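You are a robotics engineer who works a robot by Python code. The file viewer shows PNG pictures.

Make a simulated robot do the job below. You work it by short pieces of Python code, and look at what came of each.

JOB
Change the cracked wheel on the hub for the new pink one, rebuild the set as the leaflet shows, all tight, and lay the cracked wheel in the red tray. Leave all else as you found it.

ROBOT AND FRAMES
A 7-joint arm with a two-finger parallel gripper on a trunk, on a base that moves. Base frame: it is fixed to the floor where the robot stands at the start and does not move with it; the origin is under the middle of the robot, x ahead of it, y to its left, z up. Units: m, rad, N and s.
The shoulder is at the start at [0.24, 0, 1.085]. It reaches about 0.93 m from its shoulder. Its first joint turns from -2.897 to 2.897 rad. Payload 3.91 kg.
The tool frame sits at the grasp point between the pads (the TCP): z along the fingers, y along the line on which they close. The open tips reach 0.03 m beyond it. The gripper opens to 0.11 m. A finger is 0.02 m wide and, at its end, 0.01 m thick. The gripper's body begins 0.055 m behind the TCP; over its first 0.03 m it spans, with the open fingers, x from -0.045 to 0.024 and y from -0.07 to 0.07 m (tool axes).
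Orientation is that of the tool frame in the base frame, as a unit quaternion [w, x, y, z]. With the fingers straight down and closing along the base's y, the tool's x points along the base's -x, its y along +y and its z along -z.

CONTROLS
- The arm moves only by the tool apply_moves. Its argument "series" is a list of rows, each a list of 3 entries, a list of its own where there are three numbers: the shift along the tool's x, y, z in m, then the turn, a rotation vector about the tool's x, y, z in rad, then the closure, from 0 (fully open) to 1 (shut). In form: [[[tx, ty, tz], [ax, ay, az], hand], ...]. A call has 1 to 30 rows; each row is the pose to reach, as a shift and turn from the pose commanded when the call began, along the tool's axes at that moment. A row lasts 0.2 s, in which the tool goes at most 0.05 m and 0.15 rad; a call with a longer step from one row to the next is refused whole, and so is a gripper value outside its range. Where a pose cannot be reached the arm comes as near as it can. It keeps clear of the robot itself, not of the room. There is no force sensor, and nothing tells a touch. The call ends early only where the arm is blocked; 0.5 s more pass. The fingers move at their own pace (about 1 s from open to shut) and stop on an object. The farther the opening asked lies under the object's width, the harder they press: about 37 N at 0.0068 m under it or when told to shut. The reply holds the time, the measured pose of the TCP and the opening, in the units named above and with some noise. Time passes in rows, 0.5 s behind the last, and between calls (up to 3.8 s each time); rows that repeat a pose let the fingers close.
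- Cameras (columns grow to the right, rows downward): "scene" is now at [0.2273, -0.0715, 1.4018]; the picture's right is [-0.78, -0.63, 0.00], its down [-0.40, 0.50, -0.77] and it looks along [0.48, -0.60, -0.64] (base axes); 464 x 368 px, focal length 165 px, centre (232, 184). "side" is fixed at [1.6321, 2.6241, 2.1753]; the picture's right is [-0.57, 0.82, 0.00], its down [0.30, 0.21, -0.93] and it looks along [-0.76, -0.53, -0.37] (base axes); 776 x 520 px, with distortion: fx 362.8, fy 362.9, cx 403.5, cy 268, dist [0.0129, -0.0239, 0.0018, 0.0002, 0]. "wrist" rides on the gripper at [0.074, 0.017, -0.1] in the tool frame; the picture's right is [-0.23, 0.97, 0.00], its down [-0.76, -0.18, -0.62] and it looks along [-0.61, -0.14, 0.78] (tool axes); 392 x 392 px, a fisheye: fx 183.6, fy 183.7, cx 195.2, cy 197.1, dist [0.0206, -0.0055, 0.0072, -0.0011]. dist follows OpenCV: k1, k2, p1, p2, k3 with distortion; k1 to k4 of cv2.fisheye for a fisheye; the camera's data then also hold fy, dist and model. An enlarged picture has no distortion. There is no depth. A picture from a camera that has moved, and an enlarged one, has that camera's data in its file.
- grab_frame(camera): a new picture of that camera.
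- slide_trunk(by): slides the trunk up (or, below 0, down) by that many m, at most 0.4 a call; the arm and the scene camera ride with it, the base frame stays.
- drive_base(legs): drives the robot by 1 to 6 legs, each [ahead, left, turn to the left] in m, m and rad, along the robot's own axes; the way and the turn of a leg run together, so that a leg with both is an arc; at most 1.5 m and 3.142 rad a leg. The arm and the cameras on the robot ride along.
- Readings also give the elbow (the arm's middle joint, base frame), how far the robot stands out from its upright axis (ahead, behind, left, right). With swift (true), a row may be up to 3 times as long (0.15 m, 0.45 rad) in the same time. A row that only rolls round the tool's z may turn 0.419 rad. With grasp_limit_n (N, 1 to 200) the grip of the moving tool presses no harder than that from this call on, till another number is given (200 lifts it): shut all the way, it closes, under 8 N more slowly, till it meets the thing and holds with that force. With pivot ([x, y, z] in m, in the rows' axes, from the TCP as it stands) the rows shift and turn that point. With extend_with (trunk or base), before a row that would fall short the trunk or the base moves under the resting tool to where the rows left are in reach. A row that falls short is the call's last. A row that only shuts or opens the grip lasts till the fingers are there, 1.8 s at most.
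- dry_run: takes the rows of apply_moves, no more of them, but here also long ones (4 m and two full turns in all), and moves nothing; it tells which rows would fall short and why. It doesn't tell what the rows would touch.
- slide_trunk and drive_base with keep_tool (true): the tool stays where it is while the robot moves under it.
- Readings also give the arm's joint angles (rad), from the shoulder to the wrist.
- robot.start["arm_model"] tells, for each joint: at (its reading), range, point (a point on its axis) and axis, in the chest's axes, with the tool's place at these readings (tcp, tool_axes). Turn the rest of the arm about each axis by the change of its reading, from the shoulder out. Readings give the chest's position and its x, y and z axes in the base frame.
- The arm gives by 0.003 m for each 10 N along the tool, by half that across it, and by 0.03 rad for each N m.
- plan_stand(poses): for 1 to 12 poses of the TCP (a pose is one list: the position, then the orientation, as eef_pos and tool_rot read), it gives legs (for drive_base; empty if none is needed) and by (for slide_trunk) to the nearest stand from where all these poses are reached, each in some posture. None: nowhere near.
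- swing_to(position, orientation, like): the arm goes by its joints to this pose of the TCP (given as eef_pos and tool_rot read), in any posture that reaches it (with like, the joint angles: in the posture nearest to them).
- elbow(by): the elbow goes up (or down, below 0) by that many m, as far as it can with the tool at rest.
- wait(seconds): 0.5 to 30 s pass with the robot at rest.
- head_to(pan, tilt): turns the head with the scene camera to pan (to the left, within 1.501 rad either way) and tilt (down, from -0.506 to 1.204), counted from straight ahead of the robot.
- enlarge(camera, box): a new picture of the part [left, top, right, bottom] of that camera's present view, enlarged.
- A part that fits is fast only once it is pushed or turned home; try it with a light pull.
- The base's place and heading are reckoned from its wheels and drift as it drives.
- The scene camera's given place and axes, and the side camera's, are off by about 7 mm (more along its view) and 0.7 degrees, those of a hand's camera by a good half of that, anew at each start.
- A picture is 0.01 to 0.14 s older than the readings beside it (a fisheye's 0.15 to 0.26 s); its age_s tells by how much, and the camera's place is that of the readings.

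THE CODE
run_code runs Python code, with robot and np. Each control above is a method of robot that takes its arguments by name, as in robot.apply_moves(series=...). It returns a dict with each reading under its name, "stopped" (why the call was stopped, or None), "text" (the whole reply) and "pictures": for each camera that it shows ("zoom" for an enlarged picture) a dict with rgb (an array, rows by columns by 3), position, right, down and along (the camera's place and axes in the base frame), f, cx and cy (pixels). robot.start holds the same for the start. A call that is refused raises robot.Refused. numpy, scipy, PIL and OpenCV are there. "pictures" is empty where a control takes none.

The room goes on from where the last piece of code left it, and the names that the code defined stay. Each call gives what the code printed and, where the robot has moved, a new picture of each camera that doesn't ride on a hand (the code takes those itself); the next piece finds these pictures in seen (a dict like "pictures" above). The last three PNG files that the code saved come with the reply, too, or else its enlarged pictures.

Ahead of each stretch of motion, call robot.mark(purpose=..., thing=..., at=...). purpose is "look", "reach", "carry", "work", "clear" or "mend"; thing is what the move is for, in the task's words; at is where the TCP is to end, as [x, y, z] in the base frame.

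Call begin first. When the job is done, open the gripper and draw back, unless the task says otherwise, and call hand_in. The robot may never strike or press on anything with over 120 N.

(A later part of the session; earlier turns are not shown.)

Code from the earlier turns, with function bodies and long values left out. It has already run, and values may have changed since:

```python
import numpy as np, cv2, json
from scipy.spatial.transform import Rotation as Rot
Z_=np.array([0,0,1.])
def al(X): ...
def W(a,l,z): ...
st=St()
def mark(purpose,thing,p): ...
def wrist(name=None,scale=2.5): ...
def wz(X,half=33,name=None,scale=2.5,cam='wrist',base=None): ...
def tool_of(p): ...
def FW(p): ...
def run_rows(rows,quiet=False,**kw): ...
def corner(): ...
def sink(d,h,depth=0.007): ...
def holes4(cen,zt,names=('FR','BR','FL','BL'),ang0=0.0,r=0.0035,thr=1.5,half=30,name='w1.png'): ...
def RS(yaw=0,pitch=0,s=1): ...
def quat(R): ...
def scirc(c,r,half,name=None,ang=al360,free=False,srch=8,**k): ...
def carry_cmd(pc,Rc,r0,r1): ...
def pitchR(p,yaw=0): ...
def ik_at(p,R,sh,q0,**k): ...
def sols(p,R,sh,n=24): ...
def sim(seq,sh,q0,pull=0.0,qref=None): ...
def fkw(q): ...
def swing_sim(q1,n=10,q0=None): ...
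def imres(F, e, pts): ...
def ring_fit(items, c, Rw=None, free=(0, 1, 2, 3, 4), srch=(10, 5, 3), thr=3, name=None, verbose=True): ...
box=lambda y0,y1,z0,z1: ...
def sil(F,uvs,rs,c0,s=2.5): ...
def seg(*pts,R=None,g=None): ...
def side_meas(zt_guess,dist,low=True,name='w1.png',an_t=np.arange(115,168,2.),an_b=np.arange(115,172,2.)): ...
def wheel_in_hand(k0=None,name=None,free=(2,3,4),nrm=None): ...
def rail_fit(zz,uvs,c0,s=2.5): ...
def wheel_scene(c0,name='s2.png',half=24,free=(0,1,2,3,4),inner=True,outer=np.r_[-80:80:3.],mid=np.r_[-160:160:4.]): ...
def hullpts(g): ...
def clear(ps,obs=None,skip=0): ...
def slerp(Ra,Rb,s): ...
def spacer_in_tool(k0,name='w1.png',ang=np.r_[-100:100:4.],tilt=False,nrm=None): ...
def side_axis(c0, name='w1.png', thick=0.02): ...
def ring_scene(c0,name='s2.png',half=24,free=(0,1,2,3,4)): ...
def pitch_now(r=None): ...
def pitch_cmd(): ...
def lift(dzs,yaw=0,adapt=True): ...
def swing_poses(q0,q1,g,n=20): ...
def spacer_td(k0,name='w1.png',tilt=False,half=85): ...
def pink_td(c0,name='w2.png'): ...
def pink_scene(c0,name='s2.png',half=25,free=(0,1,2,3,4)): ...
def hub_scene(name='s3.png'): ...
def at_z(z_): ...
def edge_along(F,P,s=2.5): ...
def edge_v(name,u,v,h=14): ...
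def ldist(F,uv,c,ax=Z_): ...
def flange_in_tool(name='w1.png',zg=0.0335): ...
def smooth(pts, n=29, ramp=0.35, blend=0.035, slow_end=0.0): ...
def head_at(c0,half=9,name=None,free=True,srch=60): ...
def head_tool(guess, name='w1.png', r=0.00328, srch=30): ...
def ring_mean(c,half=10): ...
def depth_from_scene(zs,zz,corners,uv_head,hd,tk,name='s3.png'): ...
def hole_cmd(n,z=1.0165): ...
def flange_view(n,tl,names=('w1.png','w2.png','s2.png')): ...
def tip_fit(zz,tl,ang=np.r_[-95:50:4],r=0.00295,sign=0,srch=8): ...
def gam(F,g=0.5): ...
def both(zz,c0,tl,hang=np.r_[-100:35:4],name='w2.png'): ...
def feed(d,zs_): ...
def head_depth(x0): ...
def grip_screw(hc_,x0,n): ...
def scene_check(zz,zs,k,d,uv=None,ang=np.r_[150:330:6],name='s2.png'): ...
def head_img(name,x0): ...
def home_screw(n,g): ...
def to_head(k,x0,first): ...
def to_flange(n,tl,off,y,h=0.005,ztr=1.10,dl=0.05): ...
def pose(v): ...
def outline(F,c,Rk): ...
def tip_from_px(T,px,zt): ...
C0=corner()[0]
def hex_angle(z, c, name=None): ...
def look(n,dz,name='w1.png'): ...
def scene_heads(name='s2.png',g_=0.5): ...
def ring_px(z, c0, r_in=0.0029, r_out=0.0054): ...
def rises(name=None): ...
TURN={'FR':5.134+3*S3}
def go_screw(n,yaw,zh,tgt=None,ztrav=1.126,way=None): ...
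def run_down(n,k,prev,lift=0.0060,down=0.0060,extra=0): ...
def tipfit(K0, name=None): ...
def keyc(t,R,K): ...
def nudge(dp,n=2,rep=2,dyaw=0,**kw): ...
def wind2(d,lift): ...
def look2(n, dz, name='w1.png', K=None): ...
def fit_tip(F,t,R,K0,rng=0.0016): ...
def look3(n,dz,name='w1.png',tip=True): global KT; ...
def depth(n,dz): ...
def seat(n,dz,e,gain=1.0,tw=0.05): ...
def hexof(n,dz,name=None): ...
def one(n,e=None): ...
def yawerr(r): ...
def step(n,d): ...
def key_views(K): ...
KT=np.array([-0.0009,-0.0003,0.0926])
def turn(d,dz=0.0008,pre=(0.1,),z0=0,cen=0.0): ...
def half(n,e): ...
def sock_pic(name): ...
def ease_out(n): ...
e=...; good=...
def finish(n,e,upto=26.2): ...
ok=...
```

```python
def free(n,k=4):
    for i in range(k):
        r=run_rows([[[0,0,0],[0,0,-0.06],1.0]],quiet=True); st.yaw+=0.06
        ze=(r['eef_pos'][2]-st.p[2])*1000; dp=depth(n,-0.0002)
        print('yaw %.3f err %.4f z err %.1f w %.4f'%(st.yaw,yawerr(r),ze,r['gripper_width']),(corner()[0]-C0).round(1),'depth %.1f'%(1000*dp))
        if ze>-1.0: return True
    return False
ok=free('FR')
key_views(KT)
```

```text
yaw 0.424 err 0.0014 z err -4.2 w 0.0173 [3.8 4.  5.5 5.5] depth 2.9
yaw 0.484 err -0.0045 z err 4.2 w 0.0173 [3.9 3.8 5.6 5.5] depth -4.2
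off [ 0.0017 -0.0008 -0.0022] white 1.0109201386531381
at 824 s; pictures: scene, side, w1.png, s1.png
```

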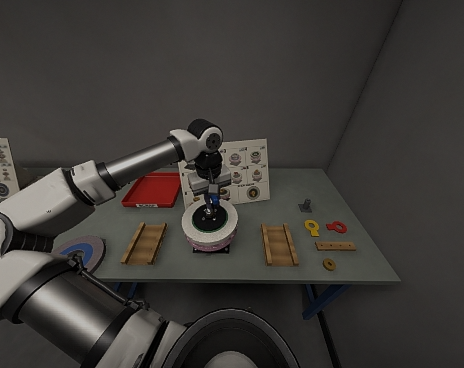

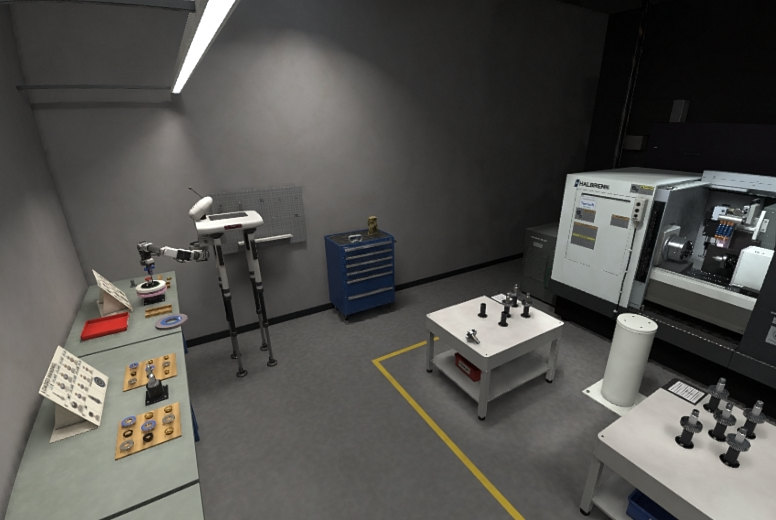

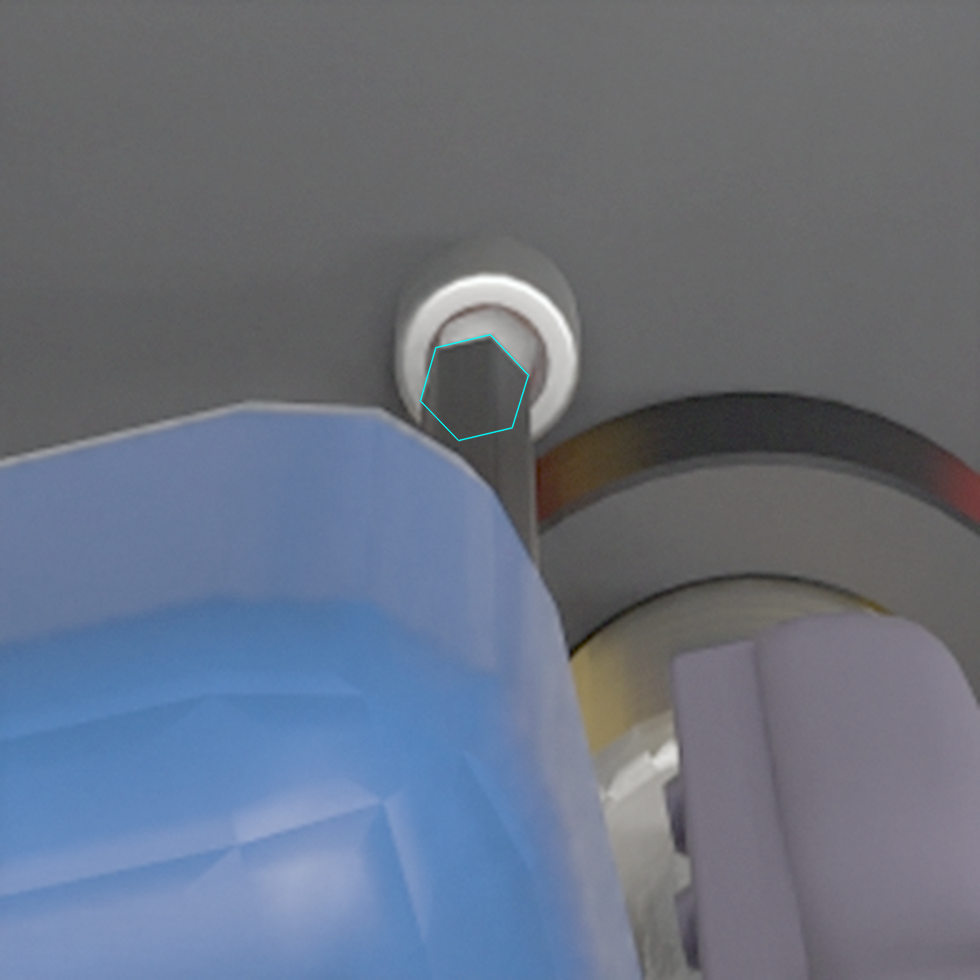

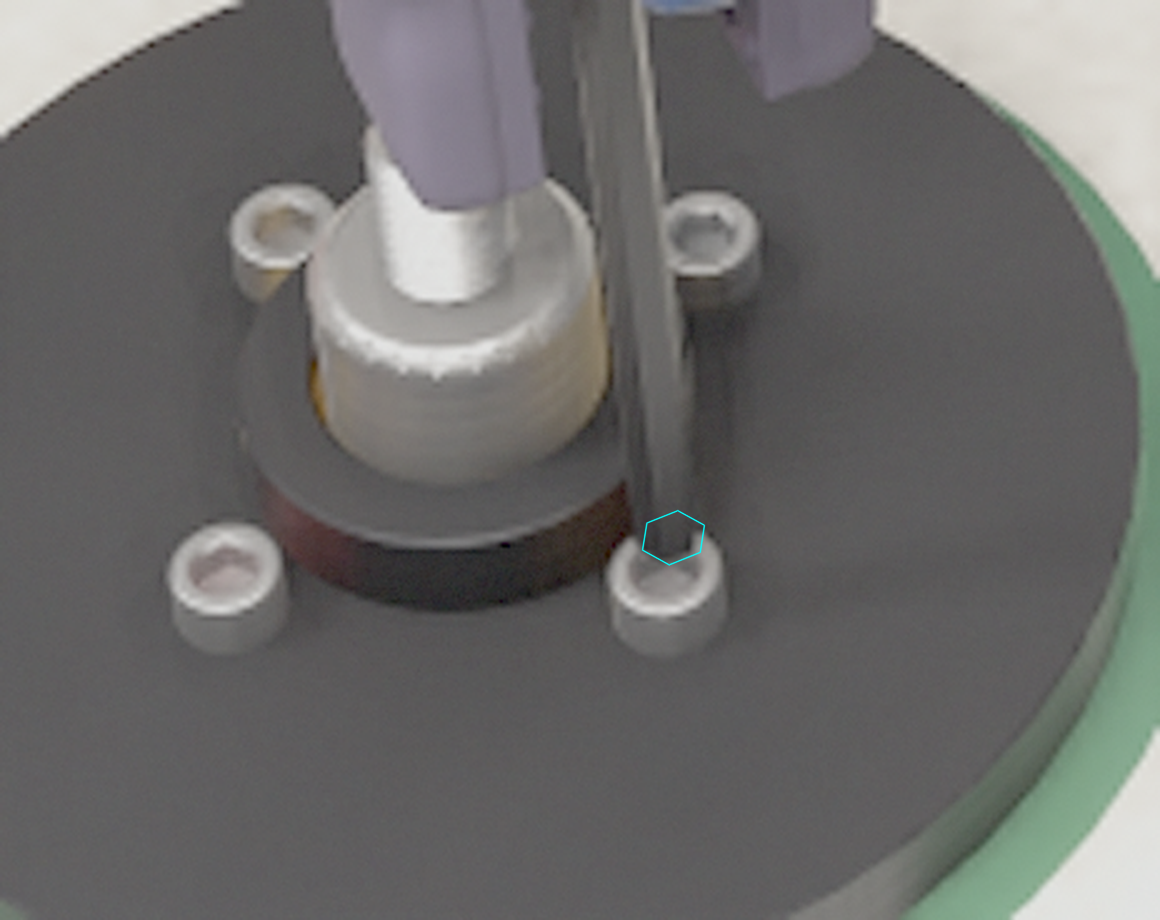

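```python
HX={}
for n in ['FL','BR']:
    try: HX[n]=hexof(n,-0.0002,'h_%s.png'%n)
    except Exception as ex: print(n,ex)
mark('work','socket screw',W(0.8180,-0.1993,1.1125))
r=go_screw('BL',4.69,1.1185,tgt=W(0.8180,-0.1993,1.1),ztrav=1.128,way=-1)
e,good=look3('BL',0.0006); print(rises())
```

```text
FL corner 11.0 fit 0.01/60 start yaws [np.float64(4.904)]
numpy/_core/fromnumeric.py:3860: RuntimeWarning: Mean of empty slice.
  return _methods._mean(a, axis=axis, dtype=dtype,
numpy/_core/_methods.py:144: RuntimeWarning: invalid value encountered in scalar divide
  ret = ret.dtype.type(ret / rcount)
BR corner 14.0 fit nan/0 start yaws [np.float64(3.91), np.float64(4.957)]
t 828.0 stop None | alz [ 0.8164 -0.1976  1.1202] yaw -1.595 err mm [-1.6  1.7  1.7] rot [-0.002 -0.003 -0.002] w 0.0173 
   q [-1.319, 1.953, 1.368, 1.976, 1.141, 1.59, -2.244] elb [0.52 0.01 1.3 ] trunk [-0.677, 0.006]
BL socket-tip mm [ 0.44 -0.51 -2.3 ] fit 0.02/29 white z 1.0086 tip [-1.1 -0.3 92.6] 1.20 slip [4.3 5.2 4.7 1.9] good True
{'FR': (-0.53, 0.15, 98), 'BL': (0.53, 0.06, 69), 'FL': (-0.43, 0.17, 94), 'BR': (-0.48, -0.04, 80)}
at 828 s; pictures: scene, side, h_FL.png, h_BR.png, w1.png
```

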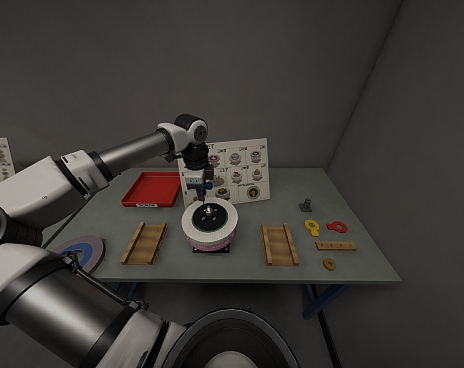

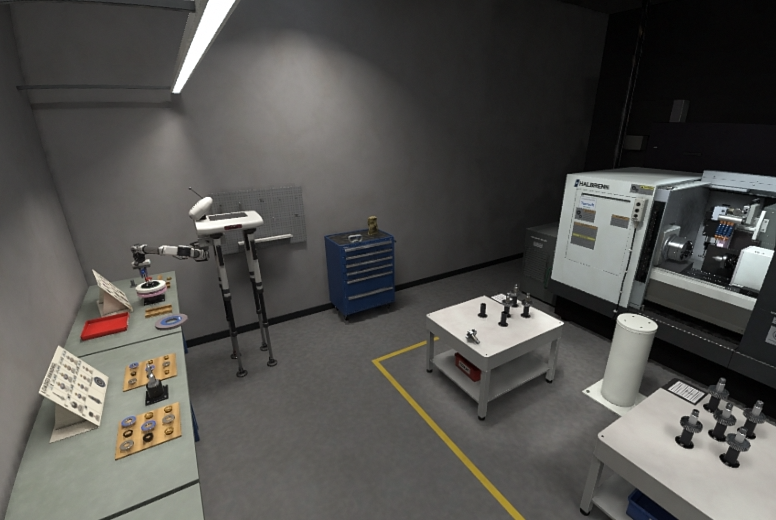

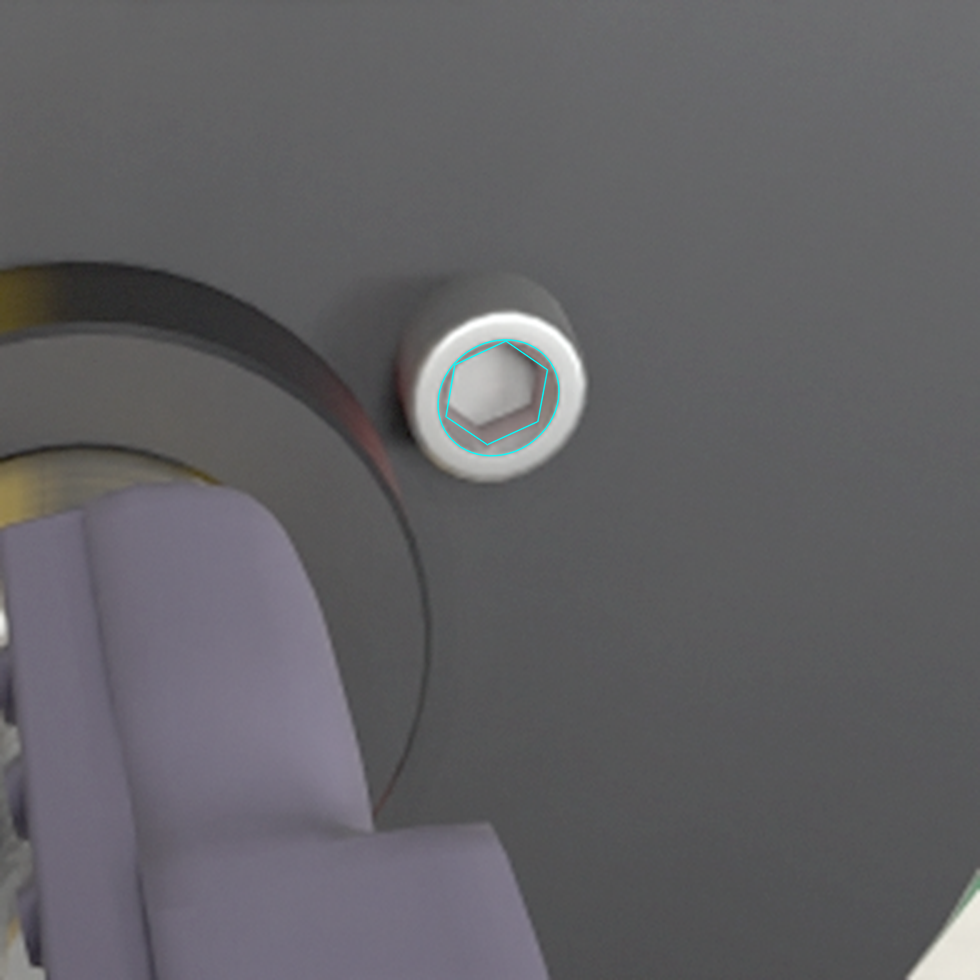

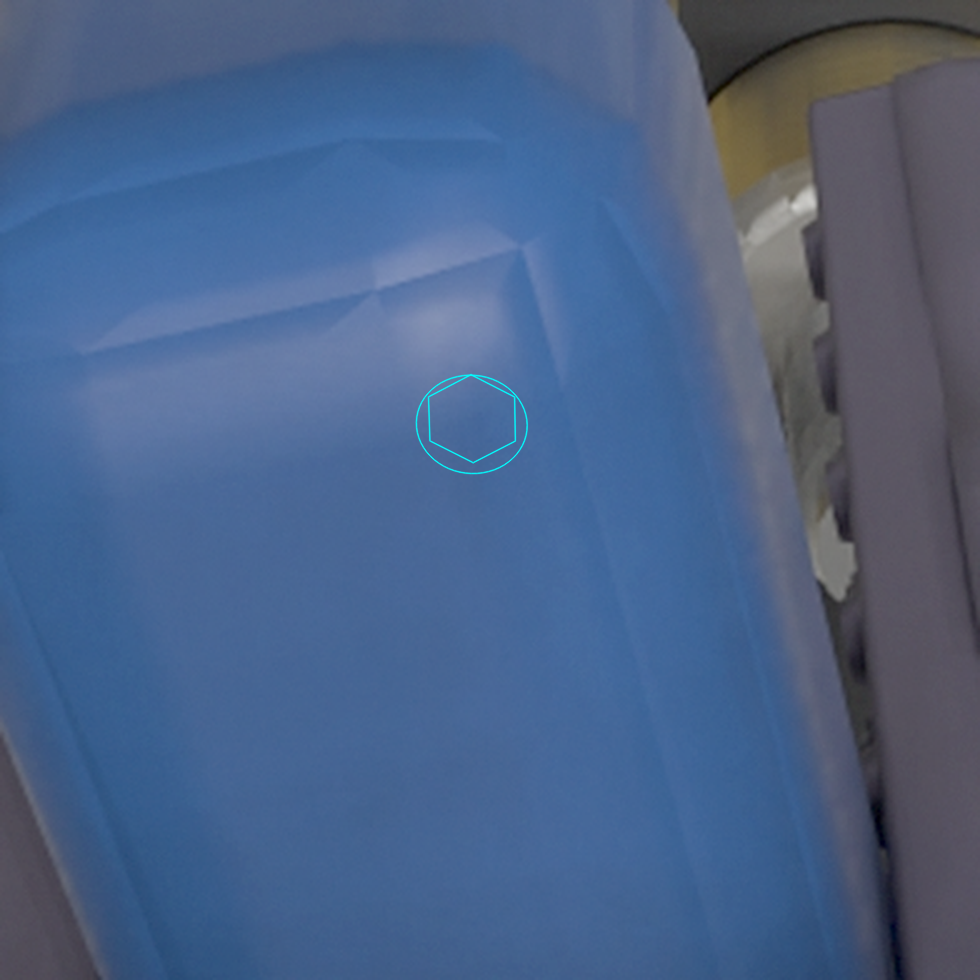

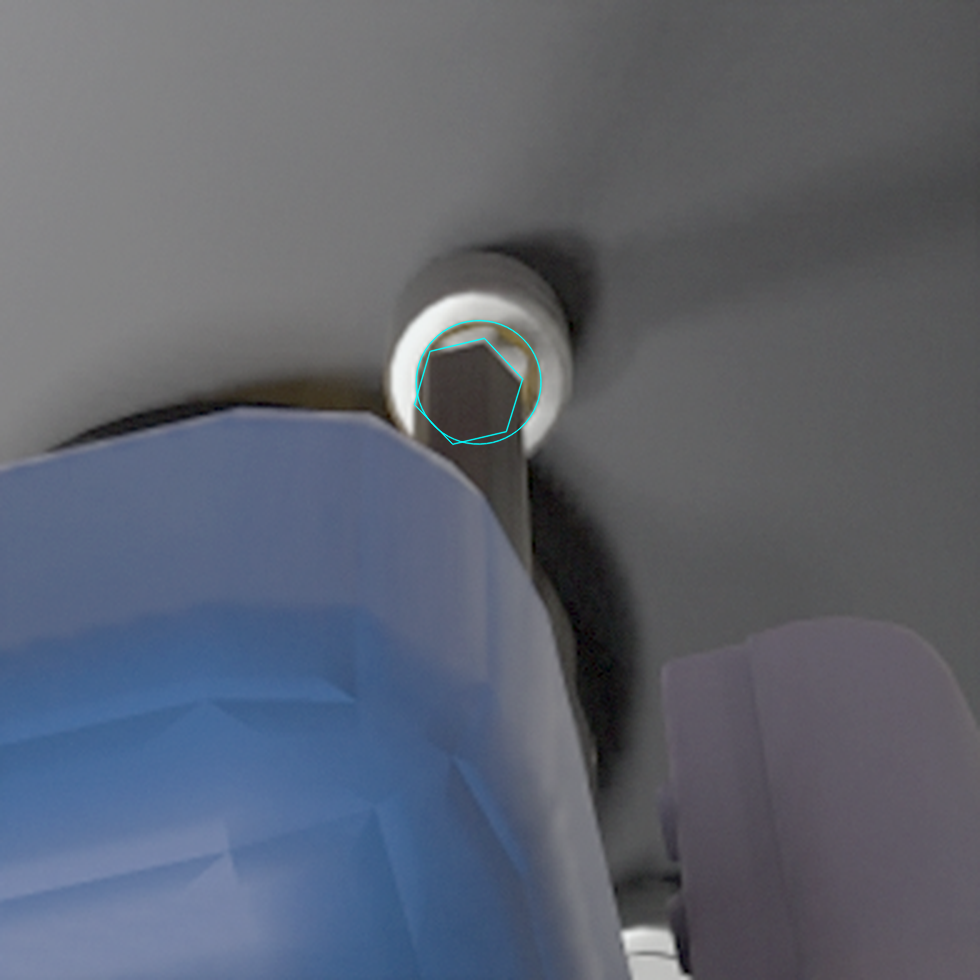

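```python
def firm(n,ye,big=0.38,maxturn=99):
    hist=[ye]; c0=corner()[0]; w0=st.last['gripper_width']
    while st.yaw>-0.45 and TURN[n]<maxturn:
        r,ye,wd=step(n,big if max(hist[-2:])<0.013 else 0.22); hist.append(ye)
        if ye>0.03 or wd>0.0177: print(rises('s1.png')); return True
    print('not firm yet',rises('s1.png')); return False
def finish(n,e,upto=26.9):
    dz=max(-0.0001,0.0039-TURN[n]/(2*np.pi)*0.001)
    if seat(n,dz,e,gain=0.9)<0.0008: print('not in'); return False
    d=upto-TURN[n]; r=turn(-d,0.0002,z0=0.0008,cen=0.6); TURN[n]+=d; ye=yawerr(r); print('  turned %.2f err %.4f depth %.1f'%(TURN[n],ye,1000*depth(n,-0.0002)))
    if r['gripper_width']>0.0177: return True
    return firm(n,ye)
e,good=half('BL',e); print(TURN)
if good and np.linalg.norm(e[:2])<0.002: ok=finish('BL',e)
```

```text
seated 1.9 mm deep, z err 2.7
t 831.8 stop None | alz [ 0.819  -0.2006  1.1146] yaw 1.568 err mm [ 0.8 -0.2  2.7] rot [ 0.005  0.004 -0.002] w 0.0173 
   q [-1.271, 1.791, 1.292, 1.981, 1.255, 1.735, 0.812] elb [0.54 0.02 1.25] trunk [-0.677, 0.006]
  yaw err -0.0024 depth 3.1 {'FR': (-0.49, 0.12, 98), 'BL': (0.12, 0.03, 82), 'FL': (-0.35, 0.15, 97), 'BR': (-0.45, -0.05, 82)}
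t 834.6 stop None | alz [ 0.8183 -0.2008  1.1192] yaw -1.569 err mm [ 0.1 -0.4  1.1] rot [-0.001 -0.004  0.002] w 0.0173 
   q [-1.311, 1.946, 1.365, 1.972, 1.147, 1.599, -2.274] elb [0.52 0.01 1.3 ] trunk [-0.677, 0.006]
BL socket-tip mm [-0.79  1.19 -3.23] fit 0.02/29 white z 1.0088 tip [-1.1 -0.4 92.6] 1.12 slip [5.2 5.5 4.7 1.8] good True
{'FR': 28.57999999999999, 'FL': 27.83, 'BL': 24.01076571675237, 'BR': 27.411562043547278}
  seated 3.3 mm deep, z err 2.0
t 838.1 stop None | alz [ 0.8181 -0.199   1.1138] yaw 1.830 err mm [0.8 1.  2.9] rot [-0.003 -0.001  0.007] w 0.0173 
   q [-1.281, 1.813, 1.3, 1.979, 1.236, 1.714, 0.562] elb [0.53 0.02 1.26] trunk [-0.677, 0.006]
  turned 26.90 err 0.0065 depth 3.3
  turned 27.28 yaw 1.44 err 0.0103 w 0.0173 [2.1 3.  3.9 4.1]
  turned 27.66 yaw 1.06 err 0.0129 w 0.0173 [4.1 4.  4.7 3.4]
  turned 28.04 yaw 0.68 err 0.0149 w 0.0174 [4.8 4.2 3.8 1.2]
  turned 28.26 yaw 0.46 err 0.0159 w 0.0174 [4.9 4.  3.4 0.9]
  turned 28.48 yaw 0.24 err 0.0218 w 0.0174 [5.  4.2 3.1 0. ]
  turned 28.70 yaw 0.02 err 0.0242 w 0.0174 [ 5.   4.2  3.2 -1.6]
  turned 28.92 yaw -0.20 err 0.0118 w 0.0198 [  4.7  -8.2 -32.7 -54.6]
{'FR': (-0.62, 0.14, 98), 'BL': (-0.06, 0.07, 72), 'FL': (-0.48, 0.16, 96), 'BR': (-0.58, -0.03, 85)}
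at 843 s; pictures: scene, side, w1.png, s1.png
```

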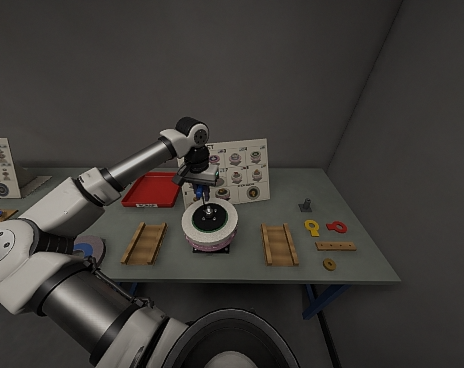

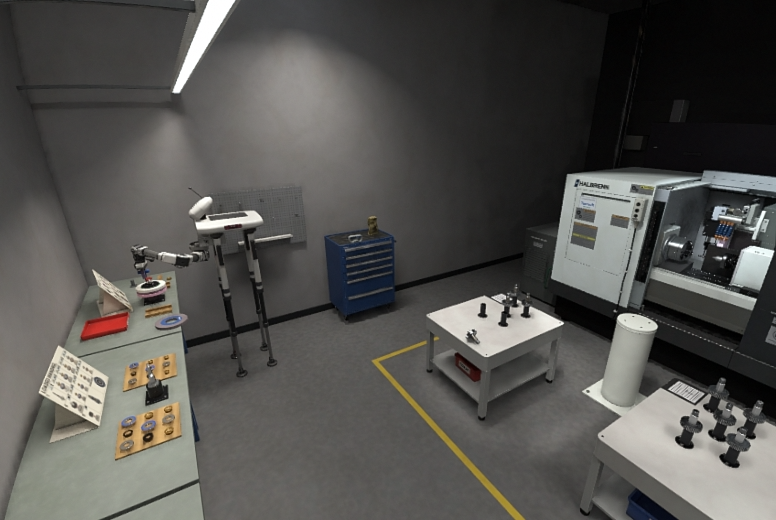

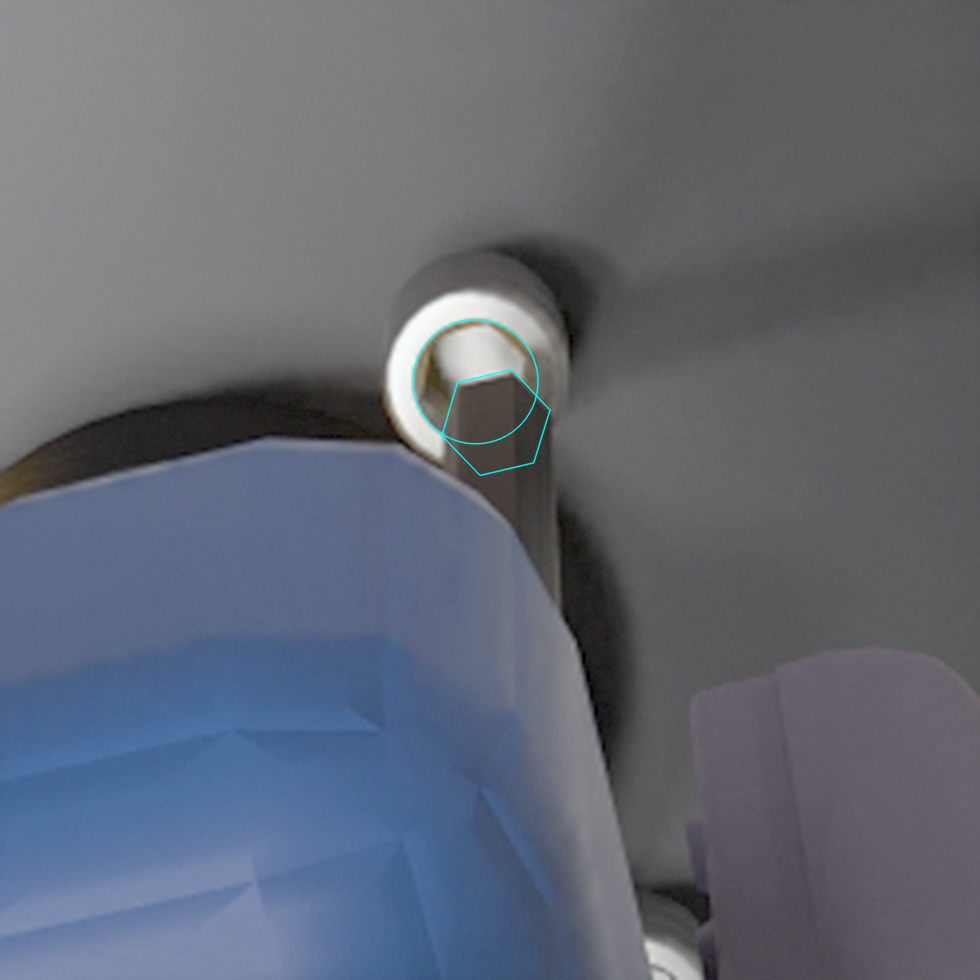

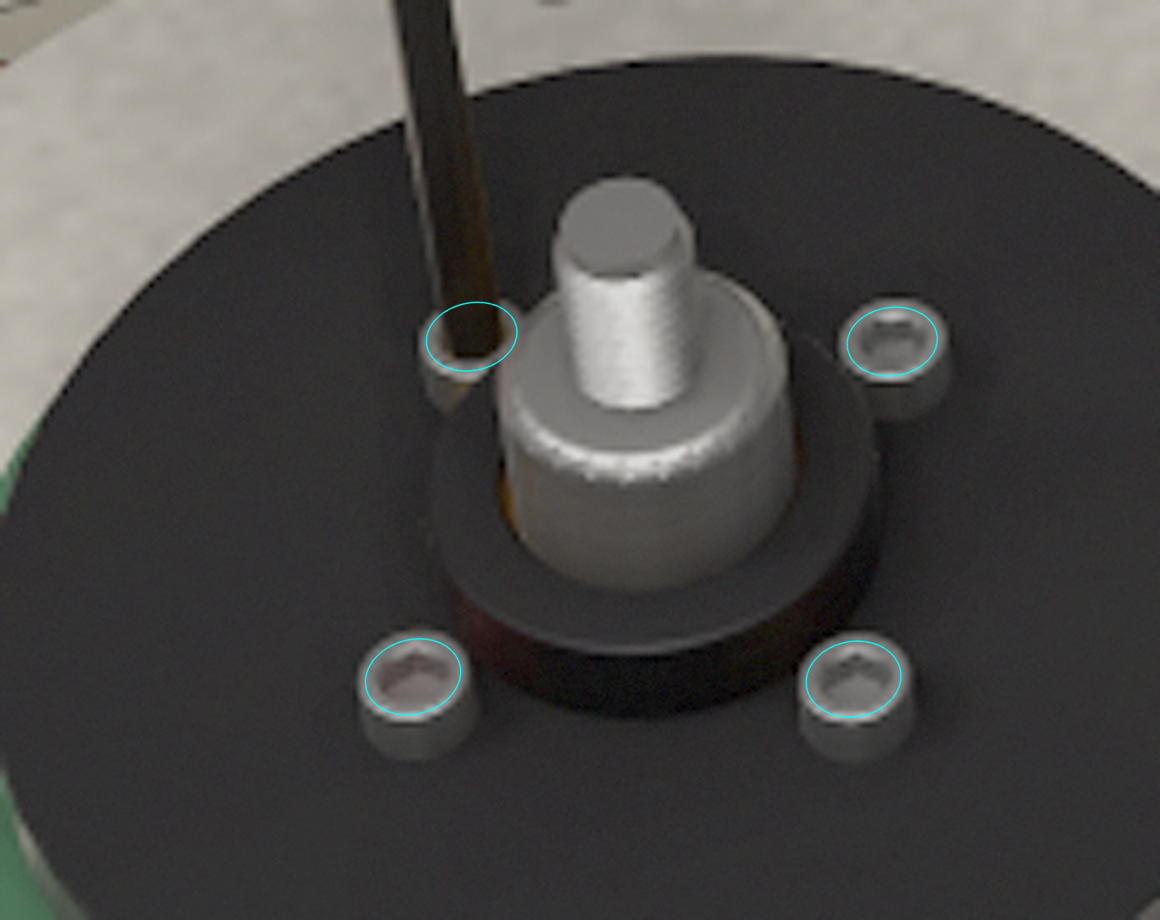

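```python
r=run_rows([[[0,0,-0.0005],[0,0,-0.13],1.0],[[0,0,-0.001],[0,0,-0.27],1.0]]); st.yaw+=0.27
print((corner()[0]-C0).round(1))
if r['gripper_width']<0.0177:
    ok=ease_out('BL')
    if not ok: ok=free('BL',3)
key_views(KT)
```

```text
t 844.2 stop None | alz [ 0.8171 -0.1993  1.1135] yaw 0.078 err mm [-0.1  0.7  1.9] rot [-0.004 -0.001  0.004] w 0.0169 
   q [-1.274, 1.778, 1.285, 1.984, 1.26, 1.738, 2.302] elb [0.53 0.02 1.25] trunk [-0.677, 0.006]
[-6.2 -6.5 -2.1  0.5]
t 845.5 stop None | alz [ 0.8175 -0.1996  1.1136] yaw 0.363 err mm [ 0.3  0.4 -6. ] rot [ 0.     0.004 -0.   ] w 0.0169 
   q [-1.281, 1.812, 1.3, 1.986, 1.237, 1.712, 2.021] elb [0.53 0.02 1.26] trunk [-0.677, 0.006]
  depth 3.0 [-7.  -7.  -2.6  0.5]
yaw 0.423 err 0.0058 z err -6.0 w 0.0169 [-6.4 -7.  -3.9 -0.5] depth 2.9
yaw 0.483 err -0.0001 z err 1.7 w 0.0169 [-7.1 -7.  -4.1 -1.4] depth -5.0
off [0.0004 0.     0.0015] white 1.0072312450574055
at 847 s; pictures: scene, side, w1.png, s1.png
```

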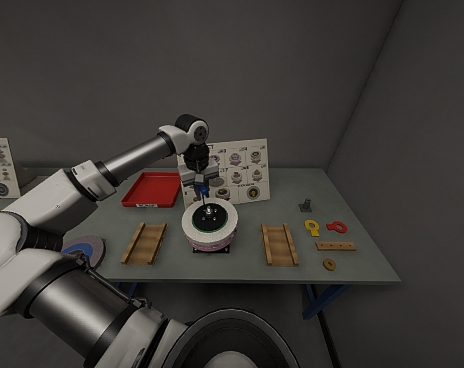

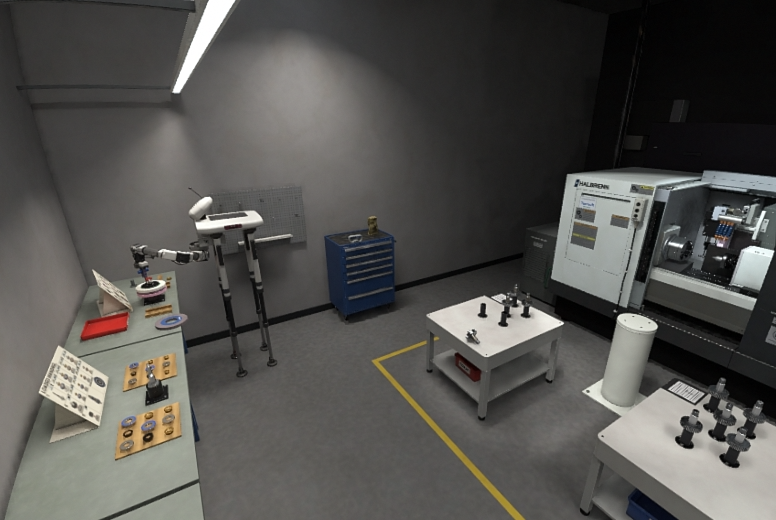

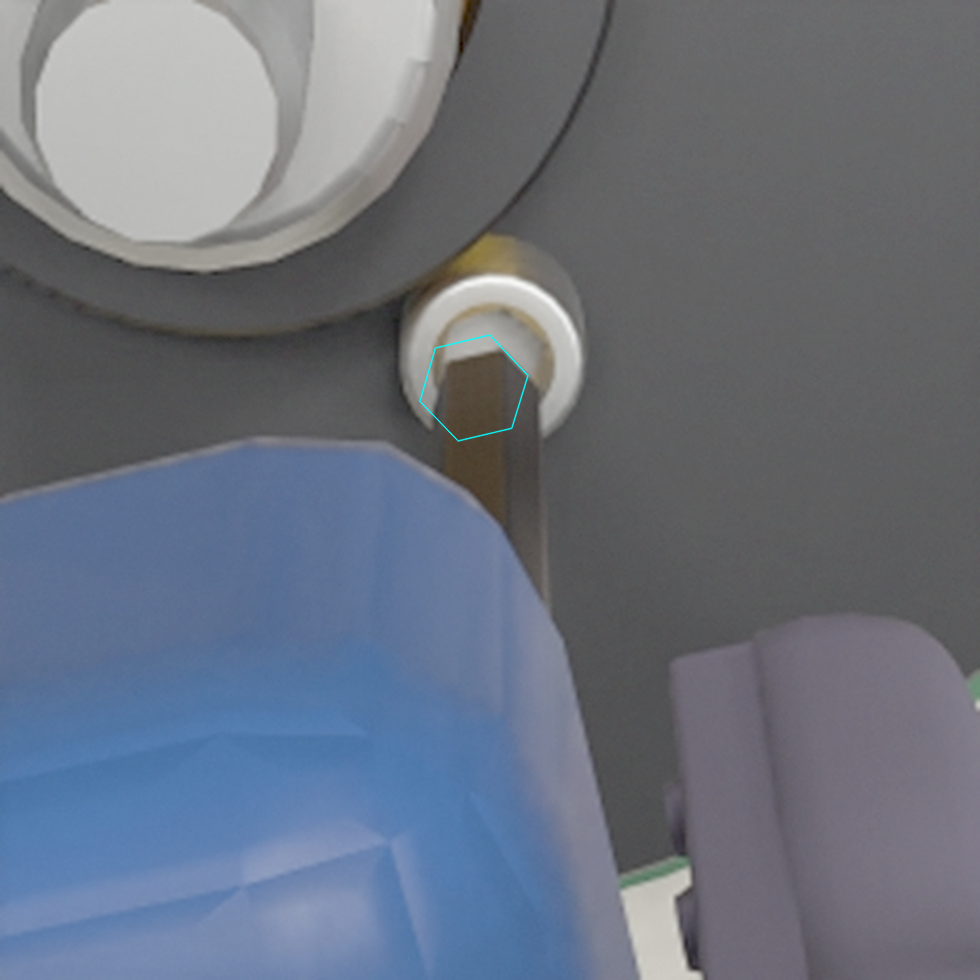

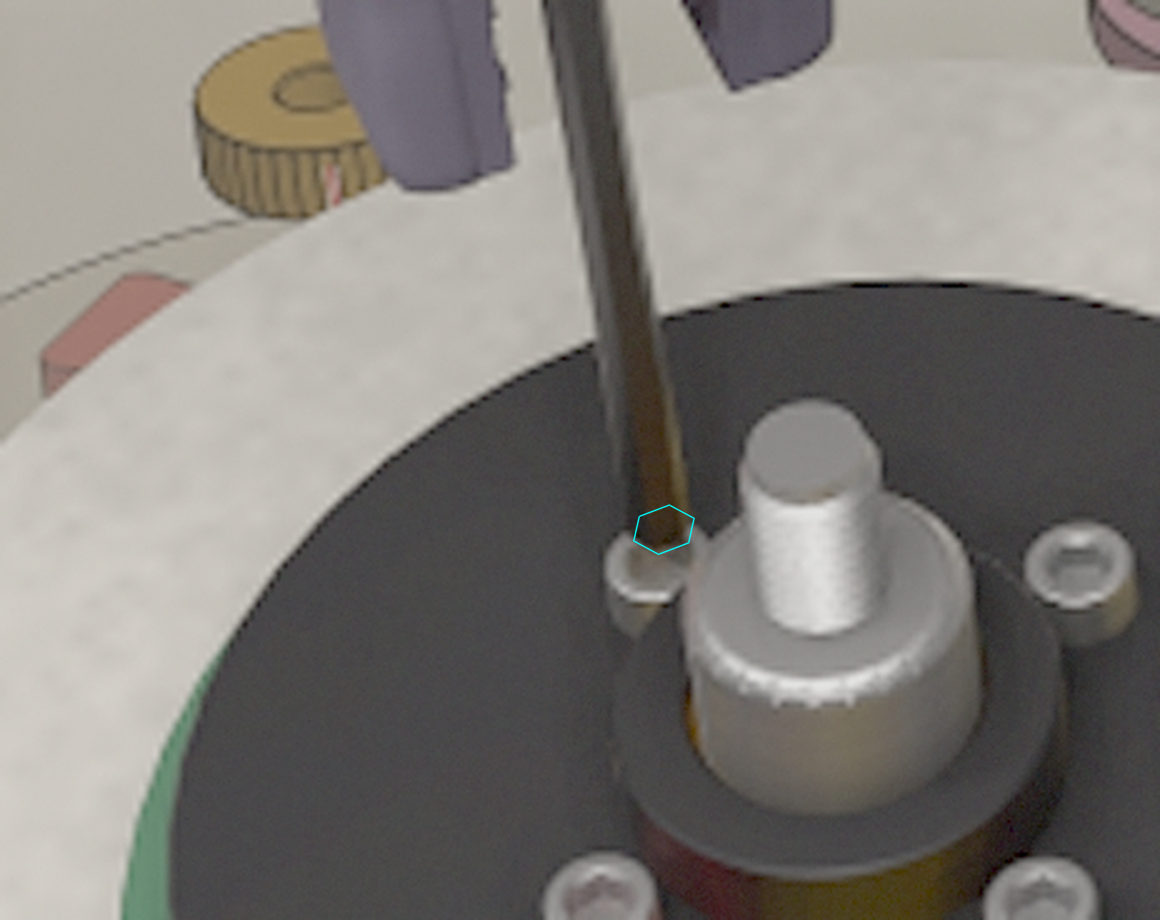

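```python
w=wrist(); t,R=tool_of(w); K0=np.array([-0.0020,0.0001,0.0926]); z=wz(t+R@K0,8); K,sc=fit_tip(FW(z),t,R,K0); print(K,sc); KT=K
def cmd_for(n,yaw):
    S={'FL':(0.7793,-0.2010),'BR':(0.8175,-0.2392),'FR':(0.7793,-0.2392),'BL':(0.8175,-0.2010)}[n]
    Rn=Rot.from_rotvec([0,0,yaw-st.yaw]).as_matrix()@st.R
    return (W(*S,1.1)-Rn@(KT*[1,1,0]))
tg=cmd_for('FL',1.763); print(al(tg))
mark('work','socket screw',tg*[1,1,0]+Z_*1.112)
r=go_screw('FL',1.763,1.1185,tgt=tg,ztrav=1.128)
e,good=look3('FL',-0.0003,tip=False); print(rises('s1.png'))
```

```text
[-0.0018  0.0001  0.0926] 1.1344181045908168
[ 0.7797 -0.2027  1.1   ]
t 850.6 stop None | alz [ 0.7799 -0.2024  1.1202] yaw 1.759 err mm [0.2 0.3 1.7] rot [-0.003 -0.001 -0.004] w 0.0168 
   q [-1.396, 1.922, 1.3, 2.093, 1.131, 1.616, 0.632] elb [0.49 0.02 1.29] trunk [-0.677, 0.006]
FL socket-tip mm [ 0.4   1.78 -2.86] fit 0.06/29 white z 1.0102 tip [-1.8  0.1 92.6] 0.00 slip [-8.7 -8.5 -5.2 -1.4] good False
{'FR': (-0.57, 0.13, 118), 'BL': (-0.14, 0.13, 52), 'FL': (-0.41, 0.08, 106), 'BR': (-0.49, -0.05, 96)}
at 851 s; pictures: scene, side, w1.png, s1.png
```

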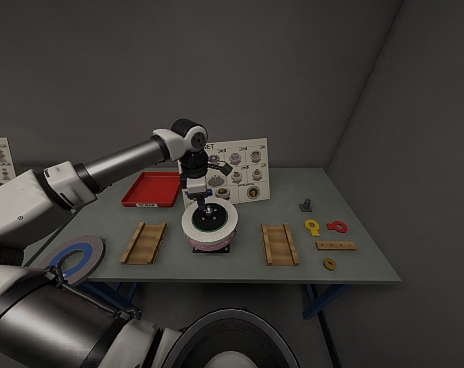

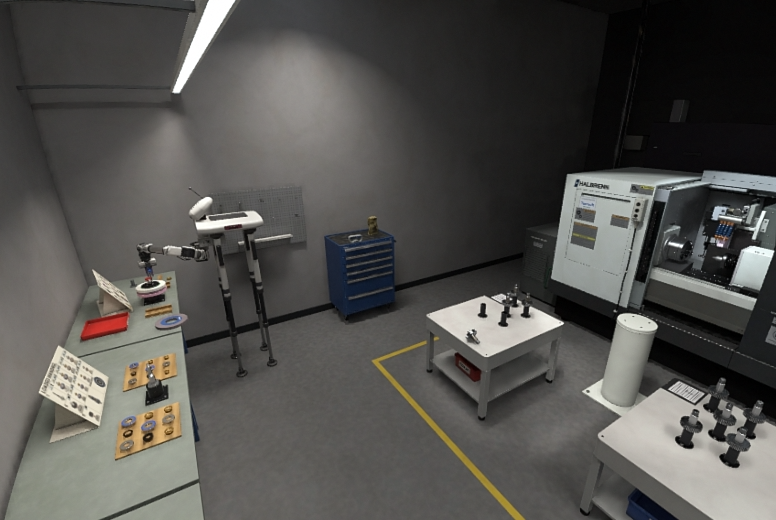

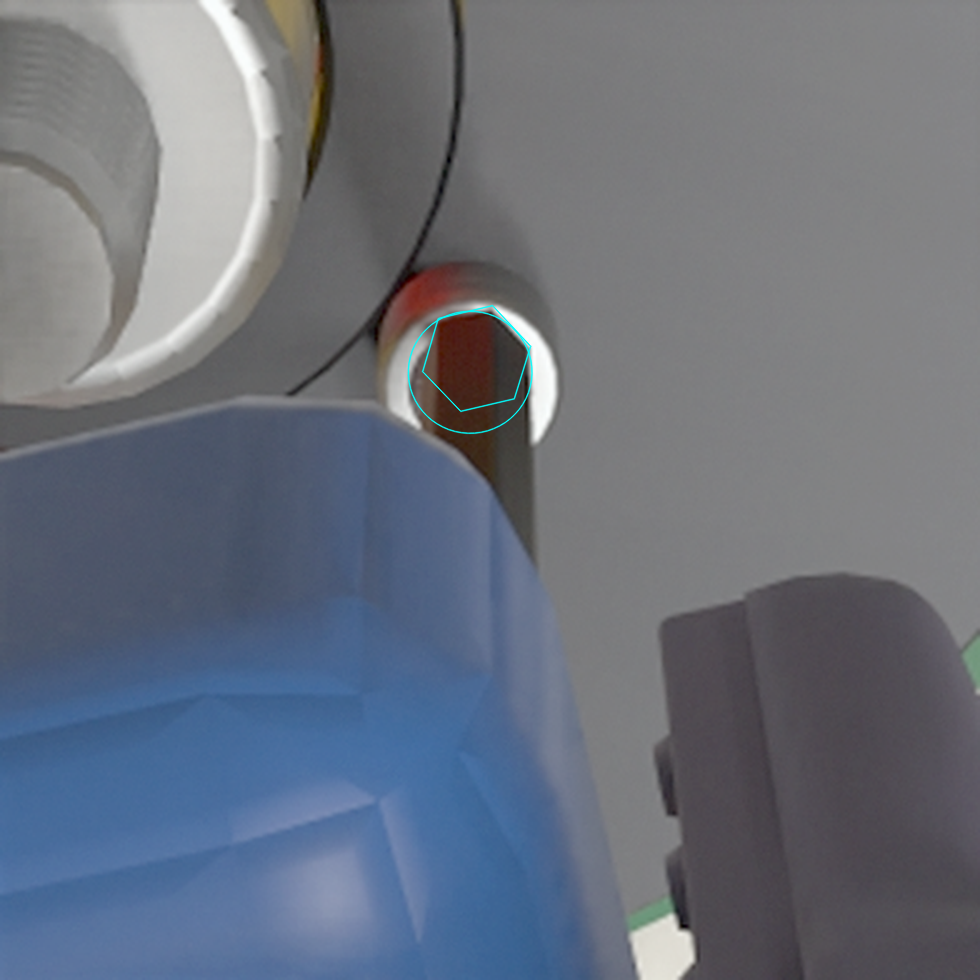

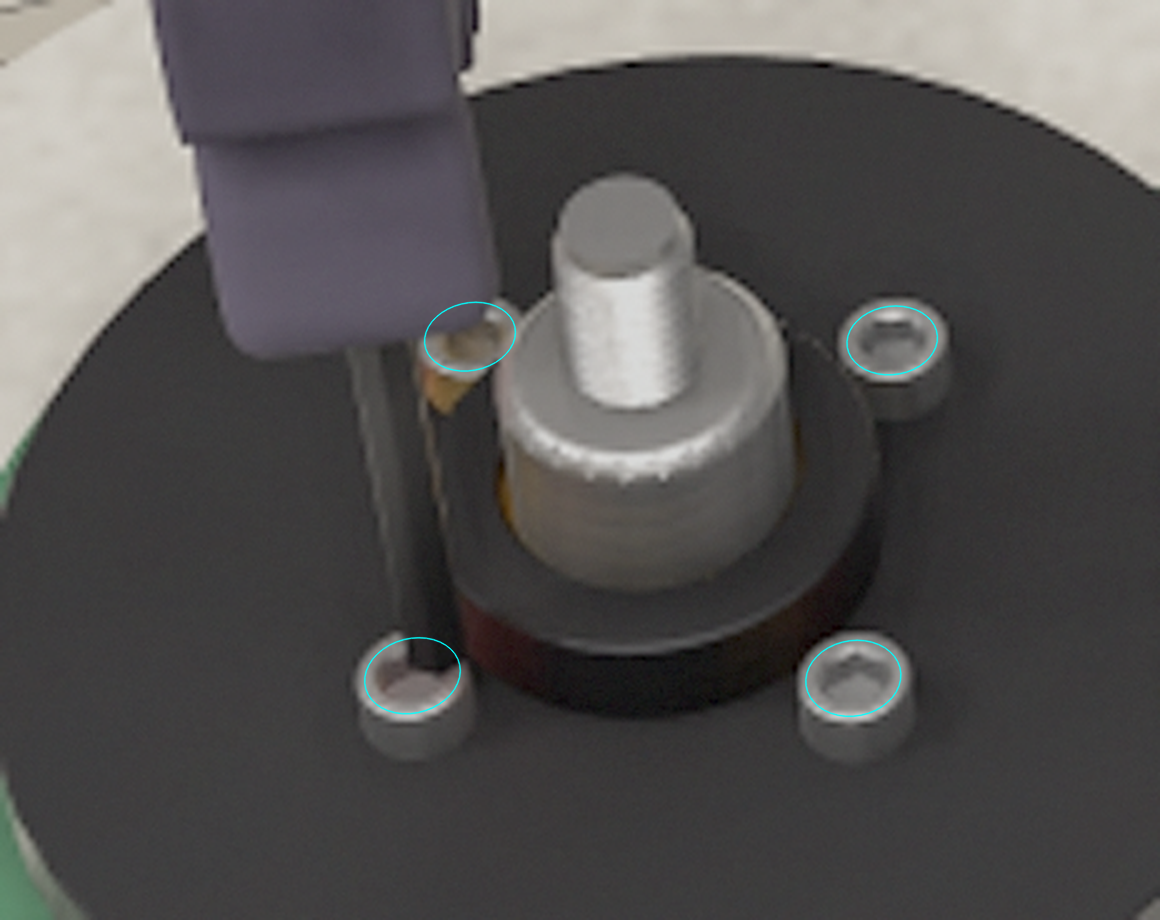

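```python
r=nudge(W(0.0003,0.0025,-0.0007),n=2,rep=2)
e,good=look3('FL',-0.0003,tip=False); print(rises('s1.png'))
```

```text
t 851.5 stop None | alz [ 0.779  -0.1996  1.1192] yaw 1.760 err mm [-1.   0.6  1.4] rot [-0.003 -0.001 -0.003] w 0.0168 
   q [-1.401, 1.918, 1.3, 2.091, 1.133, 1.618, 0.641] elb [0.5  0.02 1.3 ] trunk [-0.677, 0.006]
FL socket-tip mm [ 0.42 -0.36 -3.45] fit 0.01/34 white z 1.0094 tip [-1.8  0.1 92.6] 0.00 slip [-8.8 -8.5 -5.2 -1.4] good True
{'FR': (-0.55, 0.12, 117), 'BL': (-0.18, 0.01, 66), 'FL': (-0.39, 0.15, 118), 'BR': (-0.48, -0.06, 96)}
at 852 s; pictures: scene, side, w1.png, s1.png
```

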